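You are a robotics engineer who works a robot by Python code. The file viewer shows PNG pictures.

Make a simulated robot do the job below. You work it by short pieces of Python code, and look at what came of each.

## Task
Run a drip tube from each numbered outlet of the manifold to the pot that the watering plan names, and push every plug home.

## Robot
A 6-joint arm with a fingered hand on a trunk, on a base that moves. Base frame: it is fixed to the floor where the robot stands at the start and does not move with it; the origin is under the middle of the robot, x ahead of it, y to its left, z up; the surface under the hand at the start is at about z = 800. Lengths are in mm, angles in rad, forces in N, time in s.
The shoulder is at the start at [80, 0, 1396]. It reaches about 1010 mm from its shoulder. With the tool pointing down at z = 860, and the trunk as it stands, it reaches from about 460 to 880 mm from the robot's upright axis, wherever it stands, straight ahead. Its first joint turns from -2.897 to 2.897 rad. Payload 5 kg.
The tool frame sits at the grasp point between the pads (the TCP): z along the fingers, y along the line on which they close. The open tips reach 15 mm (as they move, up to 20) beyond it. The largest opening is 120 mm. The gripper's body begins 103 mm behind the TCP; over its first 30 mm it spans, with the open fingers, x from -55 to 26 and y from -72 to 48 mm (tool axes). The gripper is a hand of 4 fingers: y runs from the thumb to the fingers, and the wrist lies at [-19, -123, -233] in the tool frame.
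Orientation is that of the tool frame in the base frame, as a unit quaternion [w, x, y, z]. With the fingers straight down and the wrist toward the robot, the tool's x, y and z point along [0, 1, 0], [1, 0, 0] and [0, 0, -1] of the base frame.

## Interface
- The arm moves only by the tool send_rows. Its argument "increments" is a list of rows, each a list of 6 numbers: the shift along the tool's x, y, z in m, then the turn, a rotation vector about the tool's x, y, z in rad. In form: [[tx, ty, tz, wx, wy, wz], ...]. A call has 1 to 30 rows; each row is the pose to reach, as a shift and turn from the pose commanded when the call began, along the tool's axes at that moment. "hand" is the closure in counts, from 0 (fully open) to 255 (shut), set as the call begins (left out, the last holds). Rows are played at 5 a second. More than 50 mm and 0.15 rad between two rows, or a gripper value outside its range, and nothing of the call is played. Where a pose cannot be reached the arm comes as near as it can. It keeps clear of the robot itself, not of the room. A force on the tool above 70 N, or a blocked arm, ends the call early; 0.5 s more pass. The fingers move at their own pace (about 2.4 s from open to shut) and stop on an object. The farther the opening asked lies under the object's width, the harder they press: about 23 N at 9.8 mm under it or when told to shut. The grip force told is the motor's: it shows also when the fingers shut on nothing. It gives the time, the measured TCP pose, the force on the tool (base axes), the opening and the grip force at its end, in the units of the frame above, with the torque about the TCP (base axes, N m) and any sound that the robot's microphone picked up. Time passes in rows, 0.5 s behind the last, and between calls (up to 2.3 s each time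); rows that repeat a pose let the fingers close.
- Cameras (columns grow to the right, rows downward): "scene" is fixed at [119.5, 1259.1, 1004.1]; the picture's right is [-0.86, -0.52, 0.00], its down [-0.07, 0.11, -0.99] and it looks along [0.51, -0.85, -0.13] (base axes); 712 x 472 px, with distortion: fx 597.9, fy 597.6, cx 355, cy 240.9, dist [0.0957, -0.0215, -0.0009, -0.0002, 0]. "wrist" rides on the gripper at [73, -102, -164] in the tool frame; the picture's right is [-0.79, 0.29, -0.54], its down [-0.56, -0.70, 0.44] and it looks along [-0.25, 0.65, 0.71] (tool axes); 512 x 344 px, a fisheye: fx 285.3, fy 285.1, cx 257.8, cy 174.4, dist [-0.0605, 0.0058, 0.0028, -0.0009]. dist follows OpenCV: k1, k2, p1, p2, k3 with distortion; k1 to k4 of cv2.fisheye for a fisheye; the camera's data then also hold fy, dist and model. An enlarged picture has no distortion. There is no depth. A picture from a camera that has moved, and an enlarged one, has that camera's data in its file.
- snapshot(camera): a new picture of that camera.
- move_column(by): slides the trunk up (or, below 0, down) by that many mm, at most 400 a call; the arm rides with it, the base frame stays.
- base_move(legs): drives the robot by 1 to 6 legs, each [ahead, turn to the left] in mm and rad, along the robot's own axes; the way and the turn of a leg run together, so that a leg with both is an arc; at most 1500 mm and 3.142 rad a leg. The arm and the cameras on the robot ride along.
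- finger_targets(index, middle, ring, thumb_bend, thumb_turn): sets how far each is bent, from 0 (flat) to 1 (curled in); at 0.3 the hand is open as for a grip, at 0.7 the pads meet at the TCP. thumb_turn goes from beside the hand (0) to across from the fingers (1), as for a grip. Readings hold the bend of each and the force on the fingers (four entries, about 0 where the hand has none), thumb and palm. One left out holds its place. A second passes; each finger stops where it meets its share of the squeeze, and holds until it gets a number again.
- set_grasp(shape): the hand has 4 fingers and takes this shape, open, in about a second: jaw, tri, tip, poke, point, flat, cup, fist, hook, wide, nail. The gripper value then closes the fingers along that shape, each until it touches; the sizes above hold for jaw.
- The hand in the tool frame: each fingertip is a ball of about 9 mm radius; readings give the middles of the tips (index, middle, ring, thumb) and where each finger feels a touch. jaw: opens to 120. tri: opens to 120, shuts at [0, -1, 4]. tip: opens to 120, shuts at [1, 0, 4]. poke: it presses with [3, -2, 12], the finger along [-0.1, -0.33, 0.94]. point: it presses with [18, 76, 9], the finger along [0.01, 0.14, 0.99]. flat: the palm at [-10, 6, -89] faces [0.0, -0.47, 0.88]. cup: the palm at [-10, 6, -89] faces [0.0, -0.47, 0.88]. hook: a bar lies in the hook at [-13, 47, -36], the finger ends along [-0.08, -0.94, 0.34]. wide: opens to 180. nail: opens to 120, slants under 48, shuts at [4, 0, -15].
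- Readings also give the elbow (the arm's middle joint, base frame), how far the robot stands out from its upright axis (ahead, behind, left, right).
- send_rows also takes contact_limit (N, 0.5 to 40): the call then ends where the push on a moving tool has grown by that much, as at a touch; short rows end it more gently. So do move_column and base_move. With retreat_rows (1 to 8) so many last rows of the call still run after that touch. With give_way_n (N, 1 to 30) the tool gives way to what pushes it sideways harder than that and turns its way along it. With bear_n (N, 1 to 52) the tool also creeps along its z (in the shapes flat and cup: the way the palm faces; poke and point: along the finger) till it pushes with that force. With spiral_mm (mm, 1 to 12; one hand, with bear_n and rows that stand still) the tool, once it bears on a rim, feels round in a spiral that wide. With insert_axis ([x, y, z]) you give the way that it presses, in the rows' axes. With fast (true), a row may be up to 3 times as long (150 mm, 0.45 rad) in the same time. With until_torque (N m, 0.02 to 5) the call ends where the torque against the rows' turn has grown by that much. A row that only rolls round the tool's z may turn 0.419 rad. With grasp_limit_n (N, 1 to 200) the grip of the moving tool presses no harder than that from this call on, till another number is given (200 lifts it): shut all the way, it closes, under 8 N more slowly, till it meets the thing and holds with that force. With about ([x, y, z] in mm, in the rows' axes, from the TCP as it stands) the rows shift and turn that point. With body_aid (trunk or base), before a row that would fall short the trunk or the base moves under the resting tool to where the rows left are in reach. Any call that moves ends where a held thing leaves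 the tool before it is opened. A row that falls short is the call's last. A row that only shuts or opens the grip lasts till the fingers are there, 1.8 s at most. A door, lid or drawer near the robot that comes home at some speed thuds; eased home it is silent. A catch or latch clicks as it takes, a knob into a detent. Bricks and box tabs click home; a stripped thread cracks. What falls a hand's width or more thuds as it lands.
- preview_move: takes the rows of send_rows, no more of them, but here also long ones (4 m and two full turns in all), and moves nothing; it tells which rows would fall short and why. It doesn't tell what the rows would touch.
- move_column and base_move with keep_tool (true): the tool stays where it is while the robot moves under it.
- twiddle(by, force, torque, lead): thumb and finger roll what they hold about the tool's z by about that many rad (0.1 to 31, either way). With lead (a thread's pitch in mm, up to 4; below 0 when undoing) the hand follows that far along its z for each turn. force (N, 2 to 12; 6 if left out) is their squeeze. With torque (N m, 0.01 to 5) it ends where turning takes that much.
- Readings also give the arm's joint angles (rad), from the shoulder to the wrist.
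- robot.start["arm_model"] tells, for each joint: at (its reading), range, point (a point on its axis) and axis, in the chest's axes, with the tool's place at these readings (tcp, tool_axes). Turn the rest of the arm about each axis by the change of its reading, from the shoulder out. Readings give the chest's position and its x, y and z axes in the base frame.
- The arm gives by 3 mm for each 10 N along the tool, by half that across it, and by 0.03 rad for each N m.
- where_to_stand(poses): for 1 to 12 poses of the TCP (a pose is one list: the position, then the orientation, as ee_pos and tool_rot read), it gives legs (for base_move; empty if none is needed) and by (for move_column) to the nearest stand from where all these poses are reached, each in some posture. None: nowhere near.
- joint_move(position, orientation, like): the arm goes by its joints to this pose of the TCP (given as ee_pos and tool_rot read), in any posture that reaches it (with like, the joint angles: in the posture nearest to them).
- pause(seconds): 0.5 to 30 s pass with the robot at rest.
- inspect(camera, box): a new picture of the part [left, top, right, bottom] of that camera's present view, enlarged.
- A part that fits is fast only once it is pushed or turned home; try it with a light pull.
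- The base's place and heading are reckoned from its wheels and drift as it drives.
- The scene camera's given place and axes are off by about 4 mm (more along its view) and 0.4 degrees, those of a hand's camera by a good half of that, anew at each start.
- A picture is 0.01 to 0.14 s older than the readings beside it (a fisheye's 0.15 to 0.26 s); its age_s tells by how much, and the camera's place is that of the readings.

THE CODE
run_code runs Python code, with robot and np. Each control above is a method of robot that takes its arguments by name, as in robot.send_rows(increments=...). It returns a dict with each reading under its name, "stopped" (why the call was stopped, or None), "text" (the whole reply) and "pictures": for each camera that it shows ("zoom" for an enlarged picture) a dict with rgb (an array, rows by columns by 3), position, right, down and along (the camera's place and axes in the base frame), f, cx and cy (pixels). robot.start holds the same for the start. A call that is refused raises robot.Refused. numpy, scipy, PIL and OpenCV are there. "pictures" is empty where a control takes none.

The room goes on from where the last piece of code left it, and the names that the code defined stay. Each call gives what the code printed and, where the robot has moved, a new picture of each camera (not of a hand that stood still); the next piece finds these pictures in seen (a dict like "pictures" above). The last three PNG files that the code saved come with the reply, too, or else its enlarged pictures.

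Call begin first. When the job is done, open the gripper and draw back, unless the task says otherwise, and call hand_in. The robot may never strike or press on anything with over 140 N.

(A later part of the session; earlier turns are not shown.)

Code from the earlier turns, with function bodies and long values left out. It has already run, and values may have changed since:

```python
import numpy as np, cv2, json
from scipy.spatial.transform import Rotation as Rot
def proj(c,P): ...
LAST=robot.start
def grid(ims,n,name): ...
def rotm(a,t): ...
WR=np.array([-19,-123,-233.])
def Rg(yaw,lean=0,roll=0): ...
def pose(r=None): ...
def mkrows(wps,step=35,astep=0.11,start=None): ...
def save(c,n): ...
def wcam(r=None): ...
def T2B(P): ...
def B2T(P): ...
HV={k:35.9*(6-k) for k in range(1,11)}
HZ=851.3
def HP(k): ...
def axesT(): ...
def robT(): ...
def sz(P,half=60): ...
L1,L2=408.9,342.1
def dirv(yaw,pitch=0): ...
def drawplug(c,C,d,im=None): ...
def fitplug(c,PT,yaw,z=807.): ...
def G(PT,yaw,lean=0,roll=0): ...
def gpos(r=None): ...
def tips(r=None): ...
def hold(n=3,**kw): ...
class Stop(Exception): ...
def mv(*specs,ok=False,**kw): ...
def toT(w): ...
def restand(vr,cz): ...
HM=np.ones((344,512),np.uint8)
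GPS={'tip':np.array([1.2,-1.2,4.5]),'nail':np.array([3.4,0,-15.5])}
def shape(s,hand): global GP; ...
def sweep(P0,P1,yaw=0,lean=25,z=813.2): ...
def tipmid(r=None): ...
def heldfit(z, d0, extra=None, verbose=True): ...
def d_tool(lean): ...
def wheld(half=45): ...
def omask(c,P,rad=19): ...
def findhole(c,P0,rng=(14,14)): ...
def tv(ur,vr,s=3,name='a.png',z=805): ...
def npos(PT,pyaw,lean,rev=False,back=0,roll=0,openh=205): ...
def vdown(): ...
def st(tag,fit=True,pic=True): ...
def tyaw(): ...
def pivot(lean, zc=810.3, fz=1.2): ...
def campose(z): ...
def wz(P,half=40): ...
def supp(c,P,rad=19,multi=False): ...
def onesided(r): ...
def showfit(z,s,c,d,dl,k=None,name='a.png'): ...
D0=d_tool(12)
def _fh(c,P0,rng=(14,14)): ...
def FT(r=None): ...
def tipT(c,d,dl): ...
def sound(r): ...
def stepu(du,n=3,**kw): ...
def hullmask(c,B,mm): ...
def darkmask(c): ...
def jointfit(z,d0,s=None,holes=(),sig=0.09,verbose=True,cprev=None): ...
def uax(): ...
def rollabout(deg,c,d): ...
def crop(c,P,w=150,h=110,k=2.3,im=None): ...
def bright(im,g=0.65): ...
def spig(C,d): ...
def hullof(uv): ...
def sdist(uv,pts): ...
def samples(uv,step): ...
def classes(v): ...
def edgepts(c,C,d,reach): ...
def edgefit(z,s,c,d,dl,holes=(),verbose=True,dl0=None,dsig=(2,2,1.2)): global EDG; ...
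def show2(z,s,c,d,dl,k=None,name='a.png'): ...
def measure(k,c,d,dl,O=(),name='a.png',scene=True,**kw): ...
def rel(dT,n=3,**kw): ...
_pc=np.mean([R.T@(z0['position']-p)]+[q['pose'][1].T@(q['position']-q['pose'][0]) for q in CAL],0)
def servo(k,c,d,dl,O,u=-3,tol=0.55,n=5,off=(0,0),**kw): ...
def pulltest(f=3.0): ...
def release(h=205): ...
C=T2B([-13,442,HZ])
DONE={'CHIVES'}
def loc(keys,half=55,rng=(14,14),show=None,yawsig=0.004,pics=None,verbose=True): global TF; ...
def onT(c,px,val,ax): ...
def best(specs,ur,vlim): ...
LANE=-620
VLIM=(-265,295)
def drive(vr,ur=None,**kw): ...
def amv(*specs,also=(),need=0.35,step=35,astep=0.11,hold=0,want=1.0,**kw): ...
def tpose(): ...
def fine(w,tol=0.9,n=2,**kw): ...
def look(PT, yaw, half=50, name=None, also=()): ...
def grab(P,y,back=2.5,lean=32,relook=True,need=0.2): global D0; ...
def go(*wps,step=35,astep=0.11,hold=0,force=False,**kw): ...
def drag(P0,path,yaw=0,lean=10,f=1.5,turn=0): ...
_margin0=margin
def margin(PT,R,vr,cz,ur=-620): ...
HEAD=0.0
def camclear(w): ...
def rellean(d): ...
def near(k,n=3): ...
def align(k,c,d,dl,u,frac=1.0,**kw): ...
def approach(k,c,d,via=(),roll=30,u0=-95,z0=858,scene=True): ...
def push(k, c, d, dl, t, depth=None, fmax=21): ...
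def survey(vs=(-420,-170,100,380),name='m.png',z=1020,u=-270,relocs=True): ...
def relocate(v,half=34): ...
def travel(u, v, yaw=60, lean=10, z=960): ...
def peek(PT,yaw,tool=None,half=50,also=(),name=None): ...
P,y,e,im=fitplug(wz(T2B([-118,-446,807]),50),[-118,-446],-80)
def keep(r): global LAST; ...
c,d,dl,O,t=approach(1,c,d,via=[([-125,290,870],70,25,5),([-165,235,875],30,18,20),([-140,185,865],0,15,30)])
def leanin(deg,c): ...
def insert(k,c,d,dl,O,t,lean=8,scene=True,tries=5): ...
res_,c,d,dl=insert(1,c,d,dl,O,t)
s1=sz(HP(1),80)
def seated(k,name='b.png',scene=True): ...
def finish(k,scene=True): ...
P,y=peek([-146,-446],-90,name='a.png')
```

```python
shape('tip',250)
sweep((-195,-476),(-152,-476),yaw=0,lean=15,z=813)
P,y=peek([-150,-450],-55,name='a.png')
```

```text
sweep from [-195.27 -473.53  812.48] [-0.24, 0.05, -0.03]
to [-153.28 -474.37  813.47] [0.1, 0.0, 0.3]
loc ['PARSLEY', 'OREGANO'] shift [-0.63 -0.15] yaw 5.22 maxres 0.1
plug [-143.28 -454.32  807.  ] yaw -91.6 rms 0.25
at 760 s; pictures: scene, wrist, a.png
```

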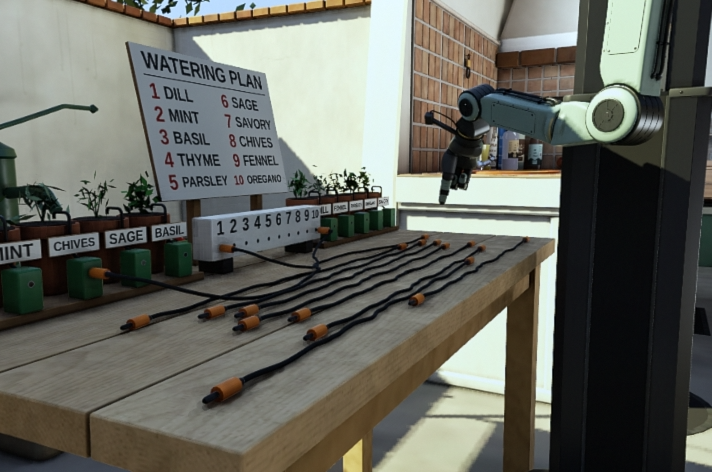

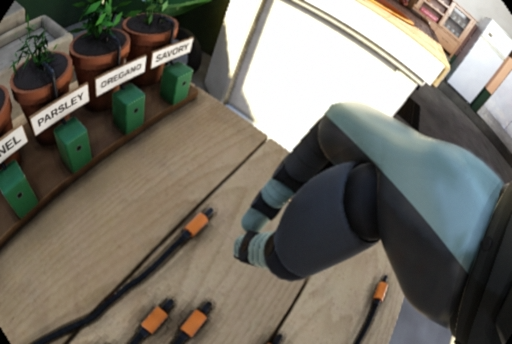

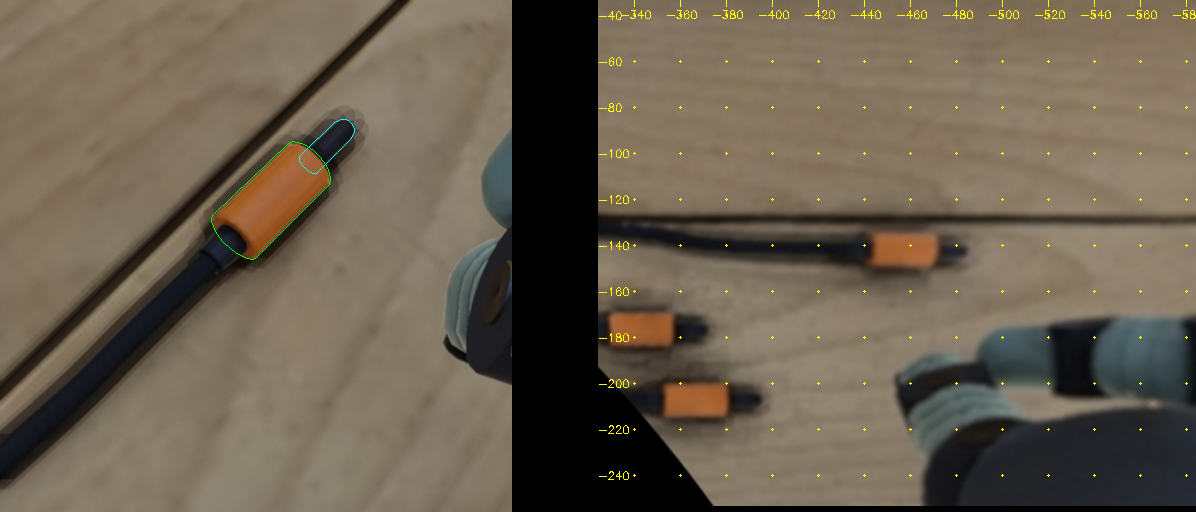

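```python
def margin(PT,R,vr,cz,ur=-620,head=None):
    h_=np.radians(HEAD if head is None else head)
    us=ur-80*np.sin(h_);vs=vr+80*np.cos(h_)
    W=np.array(PT,float)+R@WR;du=W[0]-us;dv=W[1]-vs;h=W[2]-cz
    r=np.hypot(du,dv);D=np.clip(np.hypot(r,h),100,750.9);a=np.arctan2(r,-h)-np.arccos((L1**2+D**2-L2**2)/(2*L1*D))
    j1=np.pi/2-np.arctan2(dv,du)+h_
    ex=np.where(a<0,80+L1*np.sin(a)*np.cos(j1),80)
    return np.minimum.reduce([_margin0(PT,R,vs-80,cz,us),(2.1-np.abs(j1))/0.06,(ex-20)/20])
def bestc(specs,ur,vr,head):
    C=np.arange(1180,1561,5.)
    m=np.min([margin(np.array(s[0],float)-Rg(*s[1:])@GPS['nail'],Rg(*s[1:]),vr+0*C,C,ur,head) for s in specs],0);i=m.argmax()
    return f'{m[i]:.1f}({C[i]:.0f})'
for ur,vr,hd in ((-620,-265,-80),(-590,-240,-80),(-560,-200,-85),(-520,-160,-90)):
    print(ur,vr,hd,'leg gap',round(np.hypot(ur+410,vr+560)))
    print('  pick',[bestc([([*P_,z],-91,0) for z in(809,845)],ur,vr,hd) for P_ in((-143,-454),(-160,-262),(-175,-345),(-285,-384),(-354,-149),(-386,-509))])
    print('  ins',[(k,bestc([([u,HV[k],851],0,l,30) for u in(-100,-10) for l in(4,14)],ur,vr,hd)) for k in(2,4,6,10,'DILL','PARSLEY','SAVORY')])
print(robT())
```

```text
-620 -265 -80 leg gap 362
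  pick ['0.3(1510)', '0.5(1550)', '0.6(1560)', '-0.2(1560)', '-0.1(1560)', '0.9(1560)']
  ins [(2, '1.6(1405)'), (4, '2.2(1450)'), (6, '2.8(1480)'), (10, '3.0(1485)'), ('DILL', '3.0(1480)'), ('PARSLEY', '3.0(1460)'), ('SAVORY', '2.8(1410)')]
-590 -240 -80 leg gap 367
  pick ['0.5(1525)', '0.3(1560)', '0.4(1560)', '-0.1(1560)', '-0.2(1560)', '1.4(1560)']
  ins [(2, '2.2(1445)'), (4, '2.8(1485)'), (6, '3.0(1495)'), (10, '3.0(1490)'), ('DILL', '3.0(1560)'), ('PARSLEY', '3.0(1460)'), ('SAVORY', '3.0(1420)')]
-560 -200 -85 leg gap 390
  pick ['0.7(1530)', '-0.0(1560)', '0.2(1560)', '0.2(1560)', '-0.5(1560)', '2.0(1560)']
  ins [(2, '2.8(1485)'), (4, '3.0(1505)'), (6, '3.0(1505)'), (10, '1.7(1560)'), ('DILL', '1.7(1430)'), ('PARSLEY', '3.0(1460)'), ('SAVORY', '3.0(1415)')]
-520 -160 -90 leg gap 415
  pick ['1.0(1540)', '-0.2(1560)', '0.2(1560)', '0.6(1560)', '-2.6(1560)', '2.7(1560)']
  ins [(2, '3.0(1510)'), (4, '3.0(1510)'), (6, '2.0(1560)'), (10, '0.1(1385)'), ('DILL', '0.5(1390)'), ('PARSLEY', '3.0(1460)'), ('SAVORY', '3.0(1415)')]
[-619.54 -253.04    0.41]
at 760 s; pictures: none, as the robot has not moved
```

```python
def scan(P_,yaw,zs=(809,845)):
    out=[]
    for hd in (0,-30,-60,-90):
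        for ur in (-620,-595,-560,-520):
            if ur>-620+(25 if hd>-40 else 60 if hd>-80 else 100): continue
            V,C=np.meshgrid(np.arange(-560+np.sqrt(355**2-(ur+410)**2),250,10.),np.arange(1300,1561,5.))
            m=np.min([margin(np.array([*P_,z])-Rg(yaw,0)@GPS['nail'],Rg(yaw,0),V,C,ur,hd) for z in zs],0);i=np.unravel_index(m.argmax(),m.shape)
            out.append((m[i],hd,ur,V[i],C[i]))
    return ' '.join(f'[h{o[1]} u{o[2]}: {o[0]:.1f} v{o[3]:.0f} z{o[4]:.0f}]' for o in out)
for P_ in((-143,-454),(-160,-262),(-175,-345),(-243,-321),(-386,-509)): print(P_,scan(P_,-82))
```

```text
(-143, -454) [h0 u-620: -0.1 v-264 z1410] [h0 u-595: 0.0 v-257 z1435] [h-30 u-620: 0.1 v-264 z1460] [h-30 u-595: 0.3 v-257 z1480] [h-60 u-620: 0.4 v-274 z1500] [h-60 u-595: 0.6 v-247 z1510] [h-60 u-560: 0.9 v-238 z1530] [h-90 u-620: 0.5 v-224 z1505] [h-90 u-595: 0.7 v-257 z1535] [h-90 u-560: 1.0 v-208 z1540] [h-90 u-520: 1.3 v-202 z1560]
(-160, -262) [h0 u-620: 0.0 v-214 z1480] [h0 u-595: 0.2 v-177 z1495] [h-30 u-620: 0.3 v-174 z1510] [h-30 u-595: 0.5 v-157 z1525] [h-60 u-620: 0.6 v-134 z1530] [h-60 u-595: 0.8 v-107 z1540] [h-60 u-560: 1.0 v-88 z1555] [h-90 u-620: 0.7 v-104 z1540] [h-90 u-595: 0.8 v-97 z1555] [h-90 u-560: 1.1 v-28 z1555] [h-90 u-520: 1.5 v8 z1560]
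(-175, -345) [h0 u-620: 0.1 v-274 z1490] [h0 u-595: 0.3 v-217 z1495] [h-30 u-620: 0.4 v-214 z1510] [h-30 u-595: 0.7 v-237 z1535] [h-60 u-620: 0.7 v-214 z1540] [h-60 u-595: 0.9 v-177 z1545] [h-60 u-560: 1.2 v-158 z1560] [h-90 u-620: 0.8 v-134 z1535] [h-90 u-595: 1.0 v-147 z1555] [h-90 u-560: 1.2 v-78 z1550] [h-90 u-520: 1.5 v-62 z1560]
(-243, -321) [h0 u-620: 0.7 v-234 z1540] [h0 u-595: 0.9 v-227 z1555] [h-30 u-620: 1.0 v-204 z1560] [h-30 u-595: 1.2 v-147 z1555] [h-60 u-620: 1.2 v-124 z1560] [h-60 u-595: 1.4 v-97 z1560] [h-60 u-560: 1.7 v-58 z1560] [h-90 u-620: 1.3 v-34 z1545] [h-90 u-595: 1.5 v-17 z1550] [h-90 u-560: 1.8 v-8 z1560] [h-90 u-520: 2.1 v18 z1560]
(-386, -509) [h0 u-620: -2.2 v-274 z1405] [h0 u-595: -3.3 v-257 z1345] [h-30 u-620: 2.2 v-244 z1560] [h-30 u-595: 2.4 v-227 z1560] [h-60 u-620: 2.4 v-194 z1560] [h-60 u-595: 2.7 v-187 z1560] [h-60 u-560: 3.0 v-178 z1560] [h-90 u-620: 2.6 v-154 z1560] [h-90 u-595: 2.8 v-147 z1560] [h-90 u-560: 3.0 v-108 z1540] [h-90 u-520: 3.0 v-22 z1490]
at 760 s; pictures: none, as the robot has not moved
```

```python
DOCK=False
def amv(*specs,also=(),need=0.35,step=35,astep=0.11,hold=0,want=1.0,**kw):
    global HEAD
    ps=mkrows([G(*s) for s in specs],step,astep);extra=[toT(G(*s)) for s in also]
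    for it in range(10):
        T=[toT(pose())]+[toT(w) for w in ps]+extra
        u0,v0,HEAD=robT();c0=LAST['chest position'][2]
        V,C=np.meshgrid(np.r_[v0] if DOCK else np.r_[v0,np.arange(VLIM[0],VLIM[1]+1,20.)],np.r_[c0,np.arange(1220,1561,10.)])
        M=np.array([margin(P,R,V,C,u0) for P,R in T]);M[0]+=0.25;M=np.minimum.accumulate(M,0)
        n=(M>=need).sum(0)
        if n[0,0]==len(T): i=(0,0)
        else:
            nb=n.max()
            if nb<2: raise Stop('out of reach at %s'%gpos())
            sc=np.where(n==nb,np.minimum(M[nb-1],max(want,need)+0.5),-9)-np.abs(V-v0)/1500-np.abs(C-c0)/2000-0.1*(V!=v0)-0.02*(C!=c0)
            i=np.unravel_index(sc.argmax(),sc.shape)
            if i!=(0,0): restand(V[i],C[i])
        k=min(n[i]-1,len(ps));part,ps=ps[:k],ps[k:]
        if part:
            r=go(*part,step=49,astep=0.145,hold=hold if not ps else 0,**kw)
            if r['stopped']: raise Stop(r['stopped'])
        if not ps and (n[i]==len(T) or not part):
            if n[i]<len(T): print('later poses not all in reach')
            return LAST
    raise Stop('too many stands')
def column(cz,**kw):
    d=cz-LAST['chest position'][2]
    if abs(d)>4:
        r=keep(robot.move_column(by=float(np.clip(d,-400,min(400,LAST['trunk travel left (down, up)'][1]))),**kw))
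        if r['stopped']: print('COLUMN STOPPED',r['stopped'])
def dock(vr,head=-80,adv=50):
    global DOCK,HEAD,ADV
    assert not DOCK
    amv(([-170,vr-60,950],20,10),need=1.0);drive(vr,keep_tool=True)
    if LAST['chest position'][2]<1460: column(1480,keep_tool=True)
    h=robT()[2]
    r=keep(robot.base_move(legs=[[0,float(np.radians(head-h))],[float(adv),0]],keep_tool=True));DOCK=True;ADV=adv;HEAD=robT()[2]
    print('dock',r['stopped'],robT(),gpos());hold(1)
def undock():
    global DOCK,HEAD
    v=robT()[1]
    amv(([-170,v-30,950],20,10),need=0.5)
    if abs(LAST['chest position'][2]-1480)>30: column(1480,keep_tool=True)
    u,v,h=robT();back=(u-LANE)/np.sin(np.radians(-h))
    r=keep(robot.base_move(legs=[[float(-back),0],[0,float(np.radians(-h))]],keep_tool=True));DOCK=False;HEAD=robT()[2]
    print('undock',r['stopped'],robT(),gpos());hold(1)
_travel=travel
def travel(u,v,yaw=60,lean=10,z=960):
    if DOCK:
        if gpos()[2]<900: amv((list(gpos()[:2])+[910],tyaw(),8),need=0.1)
        amv(([u,v,z],yaw,lean),hold=2)
    else: _travel(u,v,yaw,lean,z)
def reloc2():
    # after turning the base: two well separated sockets fix the heading
    c=wcam();vis=[]
    for k in HV:
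        if k in DONE: continue
        uv=proj(c,HP(k))[0];ray=HP(k)-c['position']
        if ray@c['along']>0 and 20<uv[0]<490 and 20<uv[1]<325 and HM[int(uv[1])-12:int(uv[1])+12,int(uv[0])-12:int(uv[0])+12].all() and ray@axesT()[0]>0.25*np.linalg.norm(ray): vis.append(k)
    pots=[k for k in vis if isinstance(k,str)];vis=pots if len(pots)>1 else vis
    vis=sorted(vis,key=lambda k:HV[k]);return loc([vis[0],vis[-1]],half=42,rng=(24,24) if len(pots)>1 else (16,16),yawsig=0.03)
dock(-230);amv(([-170,-330,950],35,12),hold=2);reloc2();print(robT())
P,y=peek([-143,-454],-91,name='a.png')
```

```text
dock None [-595.41 -229.63  -79.46] [-167.19 -289.13  951.57]
Traceback (most recent call last):
  File "code85", line 63, in <module>
    dock(-230);amv(([-170,-330,950],35,12),hold=2);reloc2();print(robT())
               ~~~^^^^^^^^^^^^^^^^^^^^^^^^^^^^^^^^
  File "code85", line 18, in amv
    if i!=(0,0): restand(V[i],C[i])
                 ~~~~~~~^^^^^^^^^^^
  File "code30", line 9, in restand
    if m3<0.1: raise Stop('no way to restand %.2f %.2f %.2f'%(m1,m2,m3))
               ^^^^^^^^^^^^^^^^^^^^^^^^^^^^^^^^^^^^^^^^^^^^^^^^^^^^^^^^^
Stop: no way to restand -0.91 -0.91 -0.91
at 776 s; pictures: scene, wrist
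```

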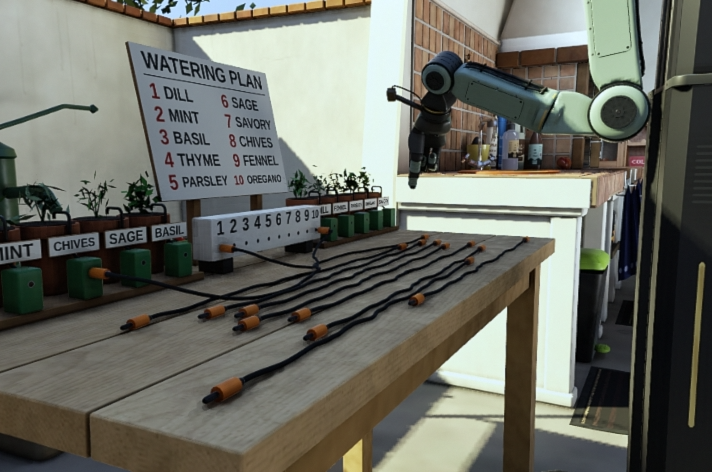

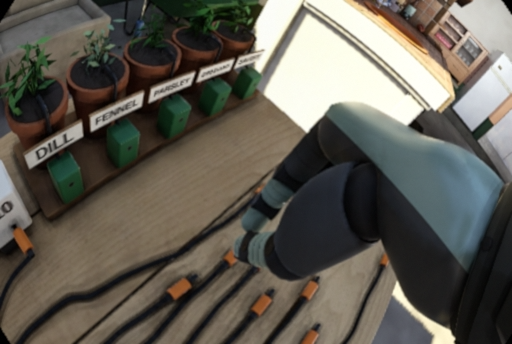

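```python
print(LAST['joint angles'],LAST['chest position'])
mv(([-140,-350,890],25,10),hold=1);print(LAST['joint angles'])
column(1530,keep_tool=True);print(LAST['joint angles'],LAST['chest position'])
r=keep(robot.base_move(legs=[[25.,0]],keep_tool=True));HEAD=robT()[2];hold(2);reloc2();print(robT(),LAST['joint angles'])
shape('nail',205)
amv(([-170,-430,880],0,8),hold=3);relocate(-450,45)
P,y,e,im=fitplug(wz(T2B([-143,-454,807]),45),[-143,-454],-91);save(im,'a.png')
u0,v0,HEAD=robT();C=np.arange(1400,1561,10.)
for yo in (0,8,15): print(yo,[ (z,margin(*toT(G([P[0],P[1],z],y+yo,0)),v0+0*C,C,u0).max().round(2)) for z in(809,832,850,870)])
```

```text
[0.105, -0.283, 0.0, 2.244, -0.578, -1.595, 1.229] [296.5, 32.7, 1489.9]
[0.372, -0.251, 0.0, 2.04, -0.44, -1.286, 1.023]
[0.37, -0.255, 0.0, 1.927, -0.459, -1.182, 1.077] [296.2, 32.3, 1526.2]
loc ['OREGANO', 'SAVORY', 'DILL'] shift [3.06 3.81] yaw 5.59 maxres 0.9
[-591.3  -225.35  -79.55] [0.386, -0.279, 0.0, 1.946, -0.452, -1.171, 1.066]
Traceback (most recent call last):
  File "code86", line 7, in <module>
    amv(([-170,-430,880],0,8),hold=3);relocate(-450,45)
    ~~~^^^^^^^^^^^^^^^^^^^^^^^^^^^^^^
  File "code85", line 18, in amv
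    if i!=(0,0): restand(V[i],C[i])
                 ~~~~~~~^^^^^^^^^^^
  File "code30", line 9, in restand
    if m3<0.1: raise Stop('no way to restand %.2f %.2f %.2f'%(m1,m2,m3))
               ^^^^^^^^^^^^^^^^^^^^^^^^^^^^^^^^^^^^^^^^^^^^^^^^^^^^^^^^^
Stop: no way to restand -0.39 -0.39 -0.39
at 785 s; pictures: scene, wrist, 950_zoom.png, 951_zoom.png
```

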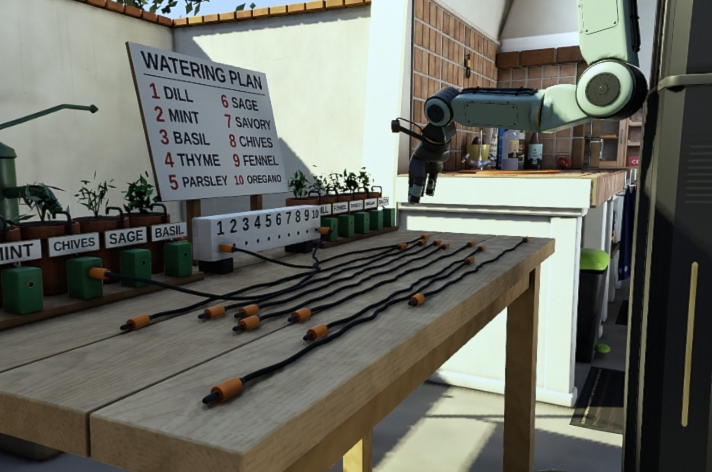

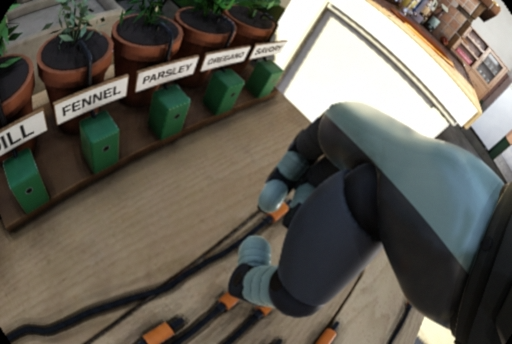

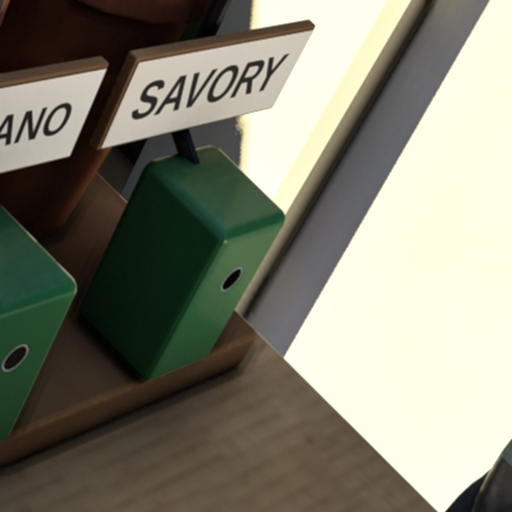

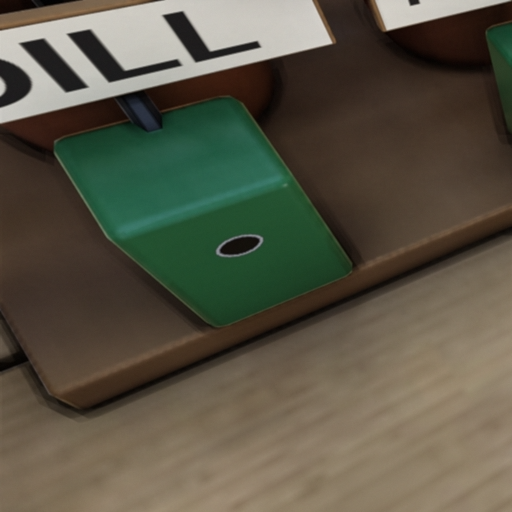

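```python
mv(([-140,-400,885],0,8),([-150,-425,875],-45,3),hold=3);print(LAST['joint angles'],B2T(pose()[0]+pose()[1]@_pc))
P,y,e,im=fitplug(wz(T2B([-143,-454,807]),45),[-143,-454],-91);save(im,'a.png')
u0,v0,HEAD=robT();C=np.arange(1400,1561,10.)
for yo in (0,8,15): print(yo,[ (z,float(margin(*toT(G([P[0],P[1],z],y+yo,0)),v0+0*C,C,u0).max().round(2)),int(C[margin(*toT(G([P[0],P[1],z],y+yo,0)),v0+0*C,C,u0).argmax()])) for z in(809,832,850,870)])
```

```text
[0.412, 0.145, 0.0, 1.424, -0.593, -1.861, 2.056] [ -35.71 -395.74 1027.8 ]
plug [-145.38 -452.85  807.  ] yaw -91.2 rms 0.12
0 [(809, 0.99, 1500), (832, 1.06, 1520), (850, 1.02, 1540), (870, 1.02, 1560)]
8 [(809, 1.23, 1500), (832, 1.12, 1530), (850, 1.19, 1540), (870, 1.19, 1560)]
15 [(809, 1.34, 1500), (832, 1.42, 1530), (850, 1.37, 1550), (870, 1.31, 1560)]
at 788 s; pictures: scene, wrist, a.png
```

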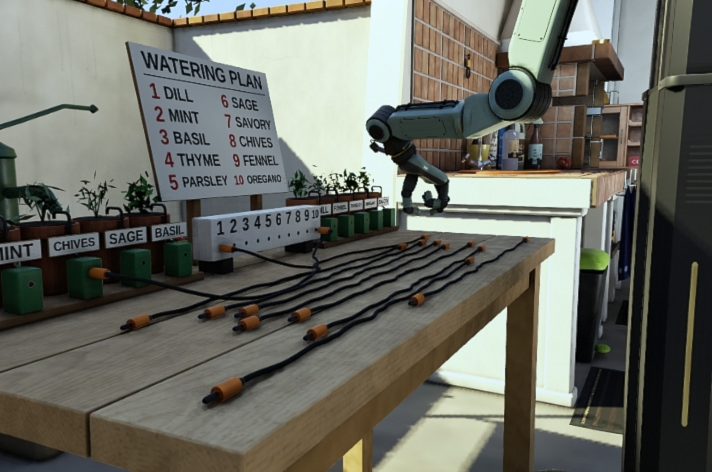

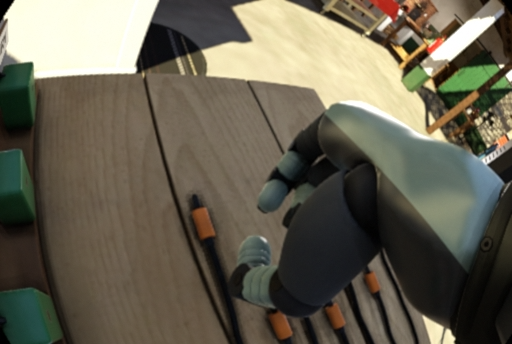

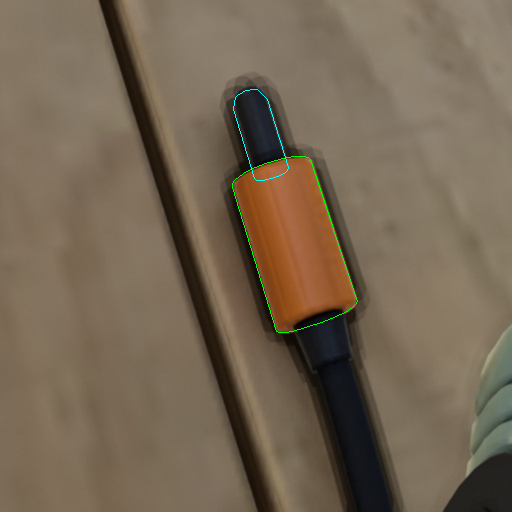

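```python
def grab(P,y,back=2.5,lean=0,yo=0,need=0.3,hover=862):
    global D0
    if LAST['shape']!='nail' or abs(LAST['opening']-23)>2.5: shape('nail',205)
    Q=np.array(P[:2])-back*dirv(np.radians(y))[:2];low=[([*Q,809],y+yo,0),([*Q,812],y+yo,lean),([*Q,838],y+yo,lean)]
    amv(([*Q,hover],y+yo,0),also=low,hold=3,need=need)
    z=wz(T2B([P[0],P[1],807]),40);P2,y2,e,im=fitplug(z,P,y)
    if e<0.45 and np.linalg.norm(P2[:2]-P[:2])<15: P,y=P2,y2
    else: save(im,'a.png');raise Stop('plug not seen well')
    Q=np.array(P[:2])-back*dirv(np.radians(y))[:2];y=y+yo
    mv(([*Q,832],y,0),hold=2,step=15);fine(G([*Q,832],y,0))
    r=rel([0,0,-17],0,step=5,contact_limit=4)
    if r['stopped']: raise Stop('early touch %s'%gpos())
    r=hold(10,bear_n=3,insert_axis=vdown());print('bear',tips()[:,2],r['mean force'],r['finger forces'])
    if tips()[:,2].mean()>813.5: raise Stop('tips too high')
    r=hold(9,bear_n=3,insert_axis=vdown(),hand=255,grasp_limit_n=5);print('shut',r['opening'],r['grip_force'],tips()[:,2],r['mean force'])
    if not 7.5<r['opening']<13: raise Stop('poor pinch')
    zc=tips()[:,2].mean()
    rel([0,0,2.5 if lean else 5],1)
    if lean: hold(3,hand=255,grasp_limit_n=7);pivot(lean,zc=zc+2.6)
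    hold(3,hand=255,grasp_limit_n=12);hold(4,hand=255,grasp_limit_n=200)
    r=rel([0,0,22],2,step=8)
    if r['stopped']: raise Stop(r['stopped'])
    D0=d_tool(6 if lean else 0);z=wheld();c,d,dl=jointfit(z,D0,None,verbose=False,sig=0.04);c,d,dl=edgefit(z,None,c,d,dl);show2(z,None,c,d,dl,None,'g.png')
    print('held',r['opening'],r['grip_force'])
    if r['opening']<4.5 or r['grip_force']<18: raise Stop('weak hold')
    return c,d,y
c,d,y=grab(P,y,yo=5);print(LAST['joint angles'])
amv(([-145,-445,865],-70,3,5),([-135,-390,870],-35,5,15),([-115,-300,865],-10,5,25),step=22,astep=0.08,need=0.2,hold=2)
save(sz(T2B([-150,-250,830]),130),'a.png');print(LAST['joint angles'],LAST['chest position'])
```

```text
stand [-591.3  -225.35  -79.55] 1528.1
plug [-144.17 -452.75  807.  ] yaw -92.0 rms 0.55
Traceback (most recent call last):
  File "code88", line 28, in <module>
    c,d,y=grab(P,y,yo=5);print(LAST['joint angles'])
          ~~~~^^^^^^^^^^
  File "code88", line 9, in grab
    else: save(im,'a.png');raise Stop('plug not seen well')
                           ^^^^^^^^^^^^^^^^^^^^^^^^^^^^^^^^
Stop: plug not seen well
at 790 s; pictures: scene, wrist, a.png
```

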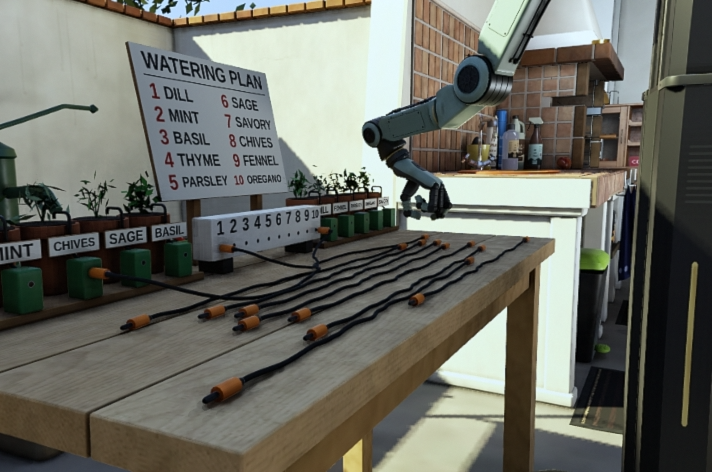

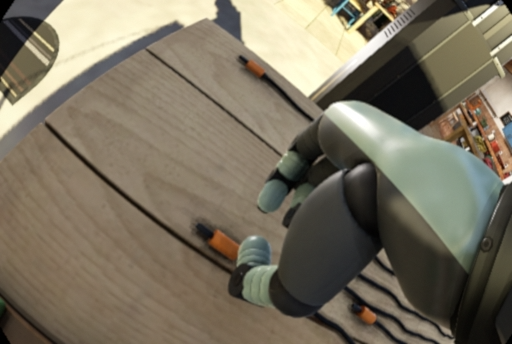

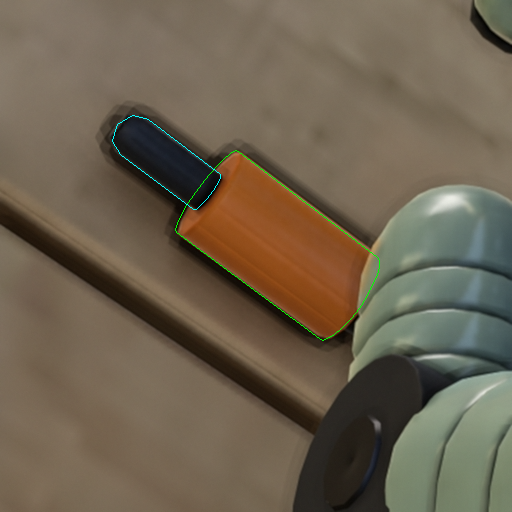

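```python
import inspect as _i
def grab(P,y,back=2.5,lean=0,yo=0,need=0.3,hover=864):
    global D0
    if LAST['shape']!='nail' or abs(LAST['opening']-23)>2.5: shape('nail',205)
    dv=dirv(np.radians(y))[:2];Q=np.array(P[:2])-back*dv;low=[([*Q,809],y+yo,0),([*Q,812],y+yo,lean),([*Q,838],y+yo,lean)]
    amv(([*(Q-9*dv),hover],y+yo,0),also=low,hold=3,need=need)
    z=wz(T2B([P[0],P[1],807]),40);P2,y2,e,im=fitplug(z,P,y)
    if e<0.5 and np.linalg.norm(P2[:2]-P[:2])<15: P,y=P2,y2
    else: save(im,'a.png');raise Stop('plug not seen well')
    Q=np.array(P[:2])-back*dirv(np.radians(y))[:2];y=y+yo
    mv(([*Q,832],y,0),hold=2,step=15);fine(G([*Q,832],y,0))
    r=rel([0,0,-17],0,step=5,contact_limit=4)
    if r['stopped']: raise Stop('early touch %s'%gpos())
    r=hold(10,bear_n=3,insert_axis=vdown());print('bear',tips()[:,2],r['mean force'],r['finger forces'])
    if tips()[:,2].mean()>813.5: raise Stop('tips too high')
    r=hold(9,bear_n=3,insert_axis=vdown(),hand=255,grasp_limit_n=5);print('shut',r['opening'],r['grip_force'],tips()[:,2],r['mean force'])
    if not 7.5<r['opening']<13: raise Stop('poor pinch')
    zc=tips()[:,2].mean()
    rel([0,0,2.5 if lean else 5],1)
    if lean: hold(3,hand=255,grasp_limit_n=7);pivot(lean,zc=zc+2.6)
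    hold(3,hand=255,grasp_limit_n=12);hold(4,hand=255,grasp_limit_n=200)
    r=rel([0,0,22],2,step=8)
    if r['stopped']: raise Stop(r['stopped'])
    D0=d_tool(6 if lean else 0);z=wheld();c,d,dl=jointfit(z,D0,None,verbose=False,sig=0.04);c,d,dl=edgefit(z,None,c,d,dl);show2(z,None,c,d,dl,None,'g.png')
    print('held',r['opening'],r['grip_force'])
    if r['opening']<4.5 or r['grip_force']<18: raise Stop('weak hold')
    return c,d,y
c,d,y=grab(P,y,yo=5);print(LAST['joint angles'])
amv(([-145,-445,865],-70,3,5),([-135,-390,870],-35,5,15),([-115,-300,865],-10,5,25),step=22,astep=0.08,need=0.2,hold=2)
save(sz(T2B([-150,-250,830]),130),'a.png');print(LAST['joint angles'],LAST['chest position'])
```

```text
stand [-591.3  -225.35  -79.55] 1559.5
stand [-591.3  -225.35  -79.55] 1529.3
plug [-142.97 -452.34  807.  ] yaw -91.4 rms 0.13
bear [810.47 812.14] [-0.36, -0.08, 2.05] [5.6, 0.1, 0.1, 0.0, 0.1, 0.0]
shut 9.5 5.1 [808.62 811.58] [-0.46, 0.46, 3.42]
edge: plug-tips [ 1.52 -0.64  3.15] ahead 1.4 rel -3.2/-4.9 | yaw -81.3 pitch 3.1 tipT [-137.21 -479.98  835.29] dl [0. 0. 0.] n [(70, 44)] cost 11.4
held 5.5 23.0
[0.576, 0.452, 0.0, 0.853, -0.284, -1.885, 2.672]
[0.351, -0.04, 0.0, 1.7, -0.201, -1.59, 1.616] [305.5, 35.2, 1528.4]
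at 812 s; pictures: scene, wrist, g.png, a.png
```

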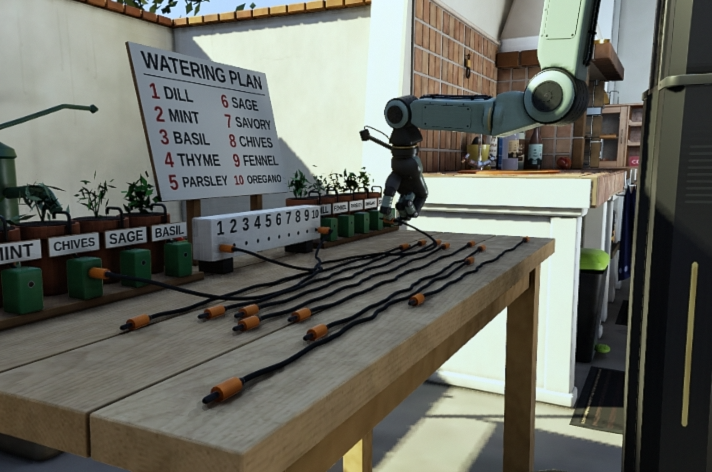

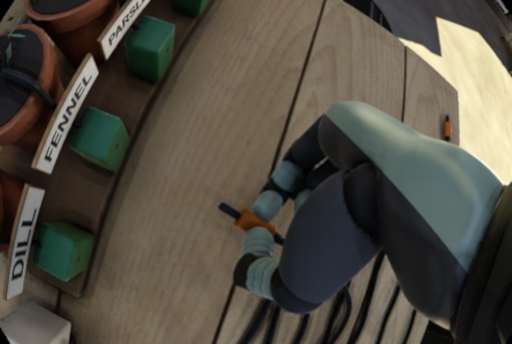

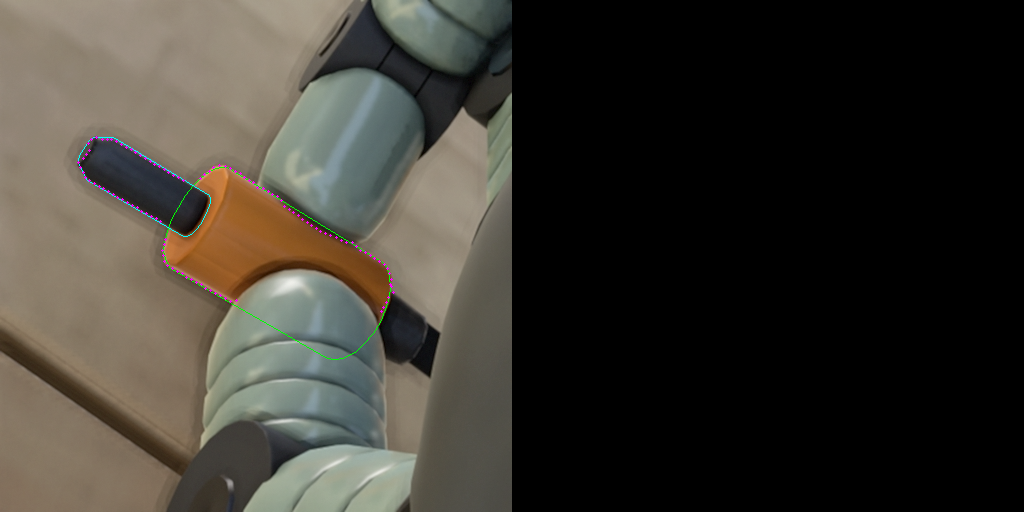

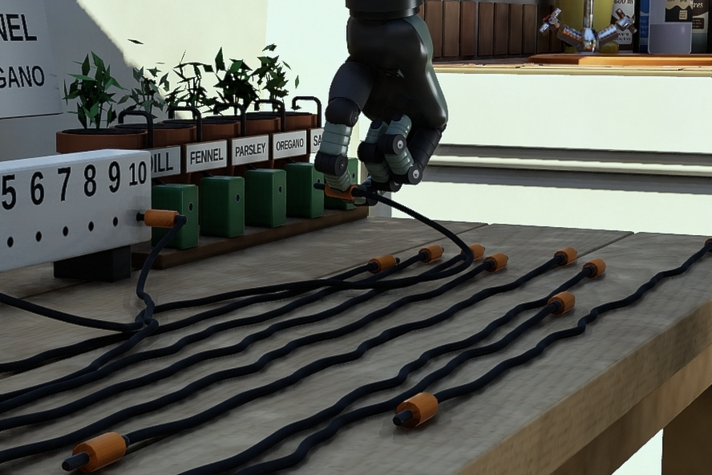

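```python
def align(k,c,d,dl,u,minlean=3,**kw):
    eu,ev=axesT();p,R=pose();w=R@d;ax=np.cross(w,eu)
    R1=Rot.from_rotvec(ax/np.linalg.norm(ax)*np.arcsin(min(1,np.linalg.norm(ax)))).as_matrix()@R
    ln=np.degrees(np.arcsin(R1[:,2]@eu))
    if ln<minlean: R1=rotm(ev,-np.radians(min(minlean-ln,7)))@R1
    tgt=(HP(k)+dl+u*eu-R1@(c+29*d),R1)
    r=go(tgt,step=10,astep=0.04,hold=2,contact_limit=5,**kw)
    if r['stopped']: raise Stop(r['stopped'])
def approach(k,c,d,via=(),roll=30,u0=-100,z0=858,scene=True):
    l=max(rellean(d),4)+4
    amv(*via,([u0,HV[k],z0],0,l,roll),also=[([-10,HV[k],853],0,l+j,roll) for j in(-6,4)],need=0.5,want=1.5,step=22,astep=0.08,hold=3)
    O=loc([k],half=50,rng=(15,15))
    if not O:
        zs=[wz(HP(j),45) for j in near(k,3)];O=loc(None,pics=zs,rng=(16,16),show='b.png')
        if not O: raise Stop('no holes seen')
    z=wheld();s=sz(T2B(gpos())) if scene else None
    c,d,dl=jointfit(z,d,None,verbose=False,sig=0.05,cprev=c)
    c,d,dl=measure(k,c,d,np.zeros(3),O,name='b.png',scene=scene)
    align(k,c,d,dl,-12)
    c,d,dl=measure(k,c,d,dl,O,name='b.png',scene=scene)
    w=pose()[1]@d
    if abs(w@axesT()[1])>0.05 or w[2]<-0.05 or w[2]>0.14: align(k,c,d,dl,-7)
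    c,d,dl,t=servo(k,c,d,dl,O,scene=scene,name='a.png',tol=0.8,n=4,verbose=False);print('tip err',t-[0,HV[k],HZ])
    return c,d,dl,O,t
c,d,dl,O,t=approach('DILL',c,d);print(B2T(pose()[0]+pose()[1]@_pc))
```

```text
loc ['DILL'] shift [0.75 2.12] yaw 5.59 maxres 0.0
edge: plug-tips [ 1.78 -0.53  3.07] ahead 1.8 rel 0.5/-1.4 | yaw -2.6 pitch 7.2 tipT [ -69.83 -231.94  859.44] dl [-0.22 -0.04  0.51] n [(65, 46), (53, 36)] cost 13.4
edge: plug-tips [ 2.35 -0.8   3.  ] ahead 2.4 rel 0.7/2.0 | yaw -2.7 pitch 0.6 tipT [ -12.96 -232.81  849.27] dl [-0.93 -0.42  1.  ] n [(63, 46), (51, 35)] cost 14.9
tip err [-2.9  -0.53  0.16]
[  27.12 -220.07 1034.01]
at 820 s; pictures: scene, wrist, b.png, a.png
```

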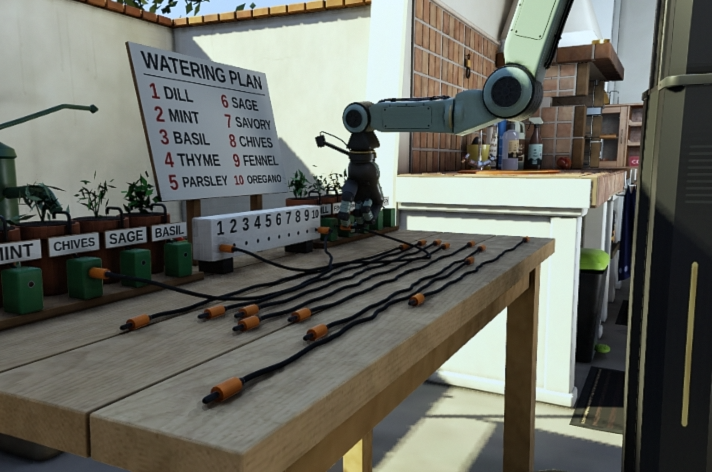

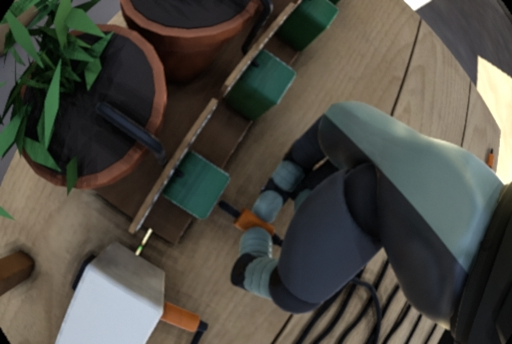

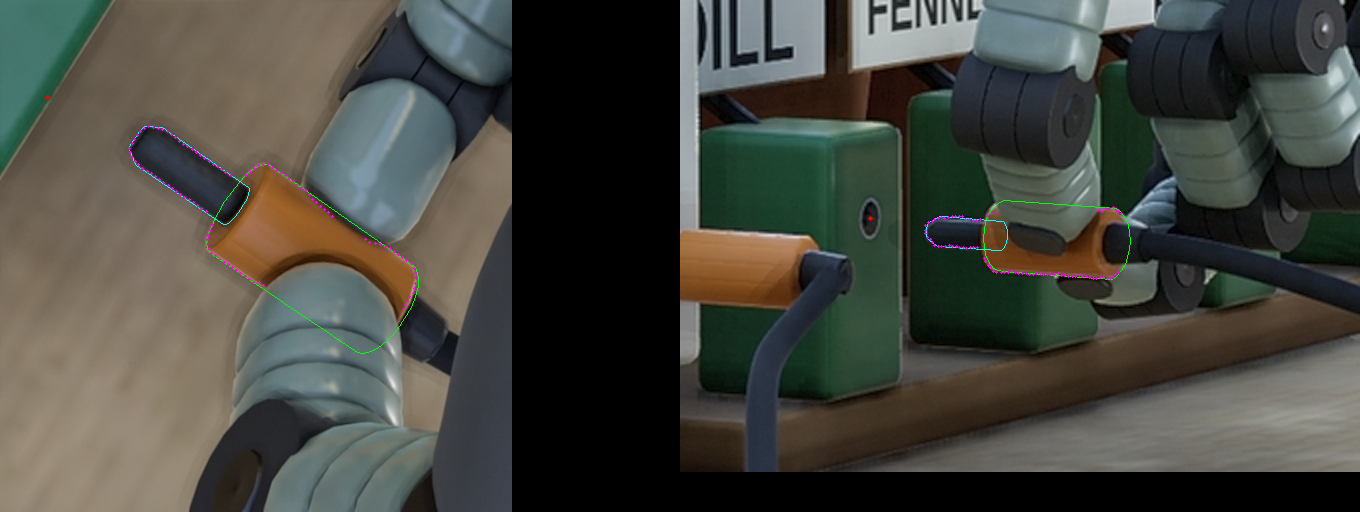

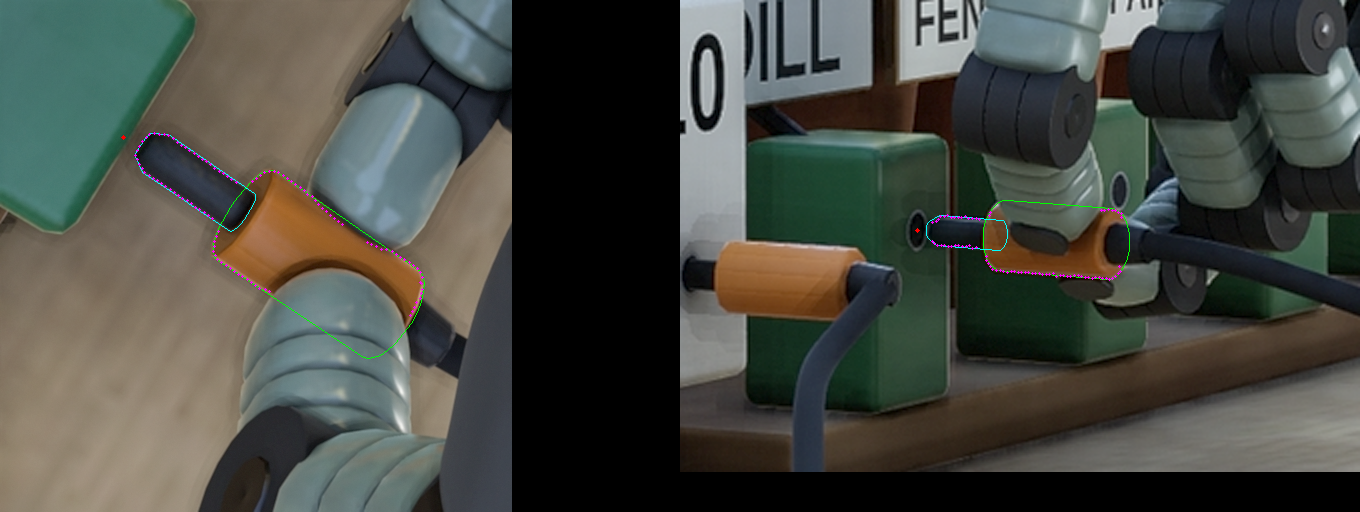

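```python
def finish(k,scene=True):
    ok=pulltest();release();DONE.add(k)
    if DOCK: amv(([-95,HV[k]-20,905],15,10,0),hold=3,need=0.1)
    else: amv(([-120,HV[k]-45,915],45 if HV[k]>-350 else 10,12,0),hold=3)
    relocate(HV[k],42);seated(k,scene=scene);return ok
res_,c,d,dl=insert('DILL',c,d,dl,O,t,lean=9);print(res_)
if res_=='snap': print(finish('DILL'))
```

```text
try 0 err [-2.9  -0.53  0.16]
0.2:-0.3 1.5:0.1 3.2:0.3 5.5:2.0 5.1:2.4 9.3:3.5 [-3.48 -1.86 -0.55]
leaned [-1.26 -1.78 -1.87]
eased [-1.25 -1.69 -2.16]
9.3:4.1 9.6:5.8 10.3:8.2 11.0:10.9 11.5:13.1 10.7:16.2 14.5:17.6 13.9:18.6 15.6:21.5 [-21.48  -4.45   2.85]
blocked
at 833 s; pictures: scene, wrist
```

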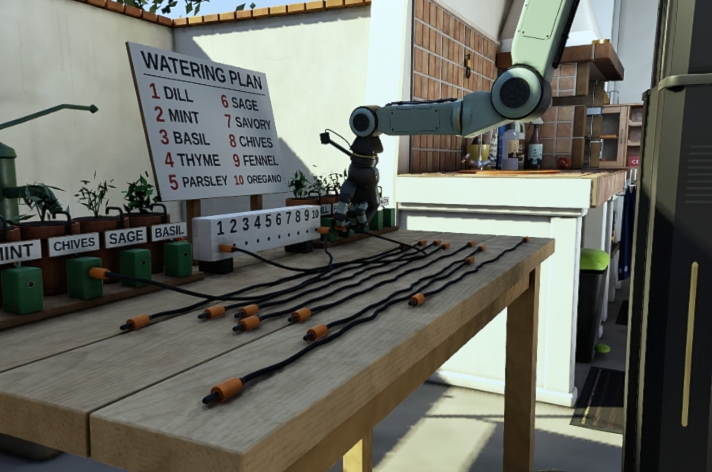

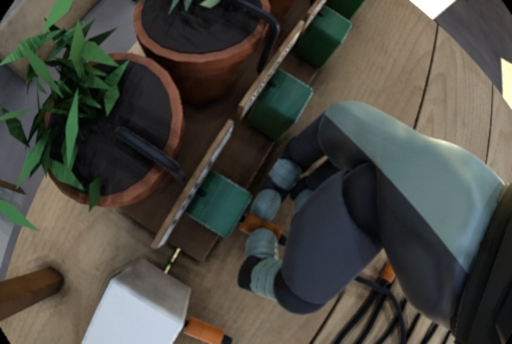

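```python
print(LAST['text'])
eu,ev=axesT();C=HP('DILL')-13*eu
z=wz(C,40);s=sz(C)
grid([drawplug(z,C,eu),bright(drawplug(s,C,eu))],2,'a.png')
```

```text
time: 832.5
ee_pos: [879.5, 93.6, 837.2]
tool_rot: [-0.262, 0.96, 0.058, 0.083]
force: [-20.4, -5.7, 3.5]
mean force: [-20.94, -6.52, 2.85]
ft_torque: [0.06, -0.17, -0.27]
opening: 5.7
grip_force: 22.7
shape: nail
bend: [0.75, 1.0, 1.0, 0.48, 1.0]
finger forces: [24.2, 0.0, 0.1, 0.0, 22.0, 0.1]
fingertips: [[6.1, 10.9, -15.2], [-10.9, -2.8, -69.9], [-33.1, -5.4, -78.0], [0.3, -13.6, -17.5]]
touch: [[6.4, 5.2, -12.1], -, -, [-0.4, -8.0, -14.2]]
joint angles: [0.227, 0.127, 0.0, 1.44, -0.119, -1.379, 1.576]
elbow: [470.2, 61.2, 1130.3]
joints allow a turn about the tool's z of: [1.571, -2.618]
trunk travel left (down, up): [-809.0, 31.0]
robot x, y, heading: [304.7, 38.1, 0.28]
stands out: [618.0, 296.0, 338.0, 338.0]
chest position: [301.5, 34.3, 1529.7]
chest axes: [[0.9617, 0.2743, 0.0025], [-0.2743, 0.9617, 0.0001], [-0.0024, -0.0007, 1.0]]
at 833 s; pictures: a.png
```

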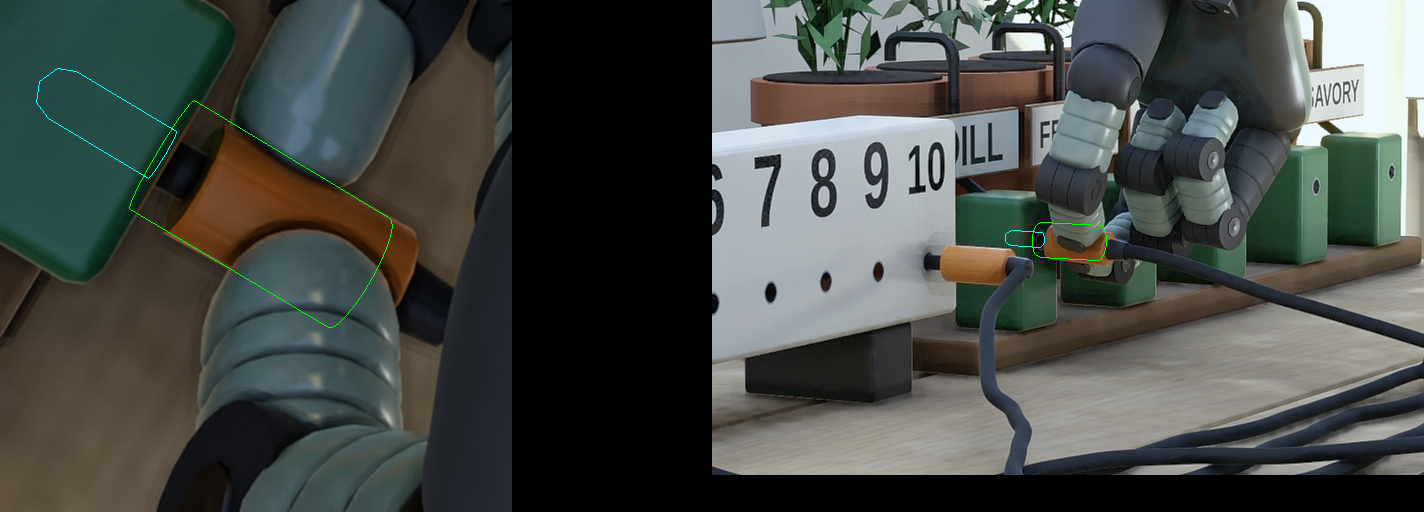

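```python
def home(fmax=30,n=22):
    log=[]
    for i in range(n):
        f=FT();side=np.clip(0.3*f[1:],-1.2,1.2)*(np.hypot(*f[1:])>1.5)
        du=0 if (np.hypot(*f[1:])>3.5 and f[0]<-12 or f[0]<-fmax) else (2 if f[0]>-6 else 1.3)
        if du==0 and not side.any(): break
        r=rel([du,*side],2);f=FT();log.append('%.1f(%.1f,%.1f)'%(-f[0],f[1],f[2]))
        if any('snap' in s or 'click' in s for s in sound(r)): print(' '.join(log),sound(r));return 'snap'
        if r['stopped']: raise Stop(r['stopped'])
    print(' '.join(log));return 'blocked'
res_=home(28);print(res_)
z=wz(C,40);s=sz(C);grid([drawplug(z,C,eu),bright(drawplug(s,C,eu))],2,'a.png')
if res_=='snap': print(finish('DILL'))
```

```text
19.1(-2.9,0.8) 20.5(-1.8,-0.4) 20.5(-0.4,1.7) 22.2(0.8,1.7) 23.1(-0.3,2.6) 22.3(-0.2,-0.4) 22.8(-0.4,0.3) 24.6(-1.2,0.8) 25.5(-1.4,1.3) 27.8(-0.3,1.6) 29.5(-0.7,0.1)
blocked
at 840 s; pictures: scene, wrist, a.png
```

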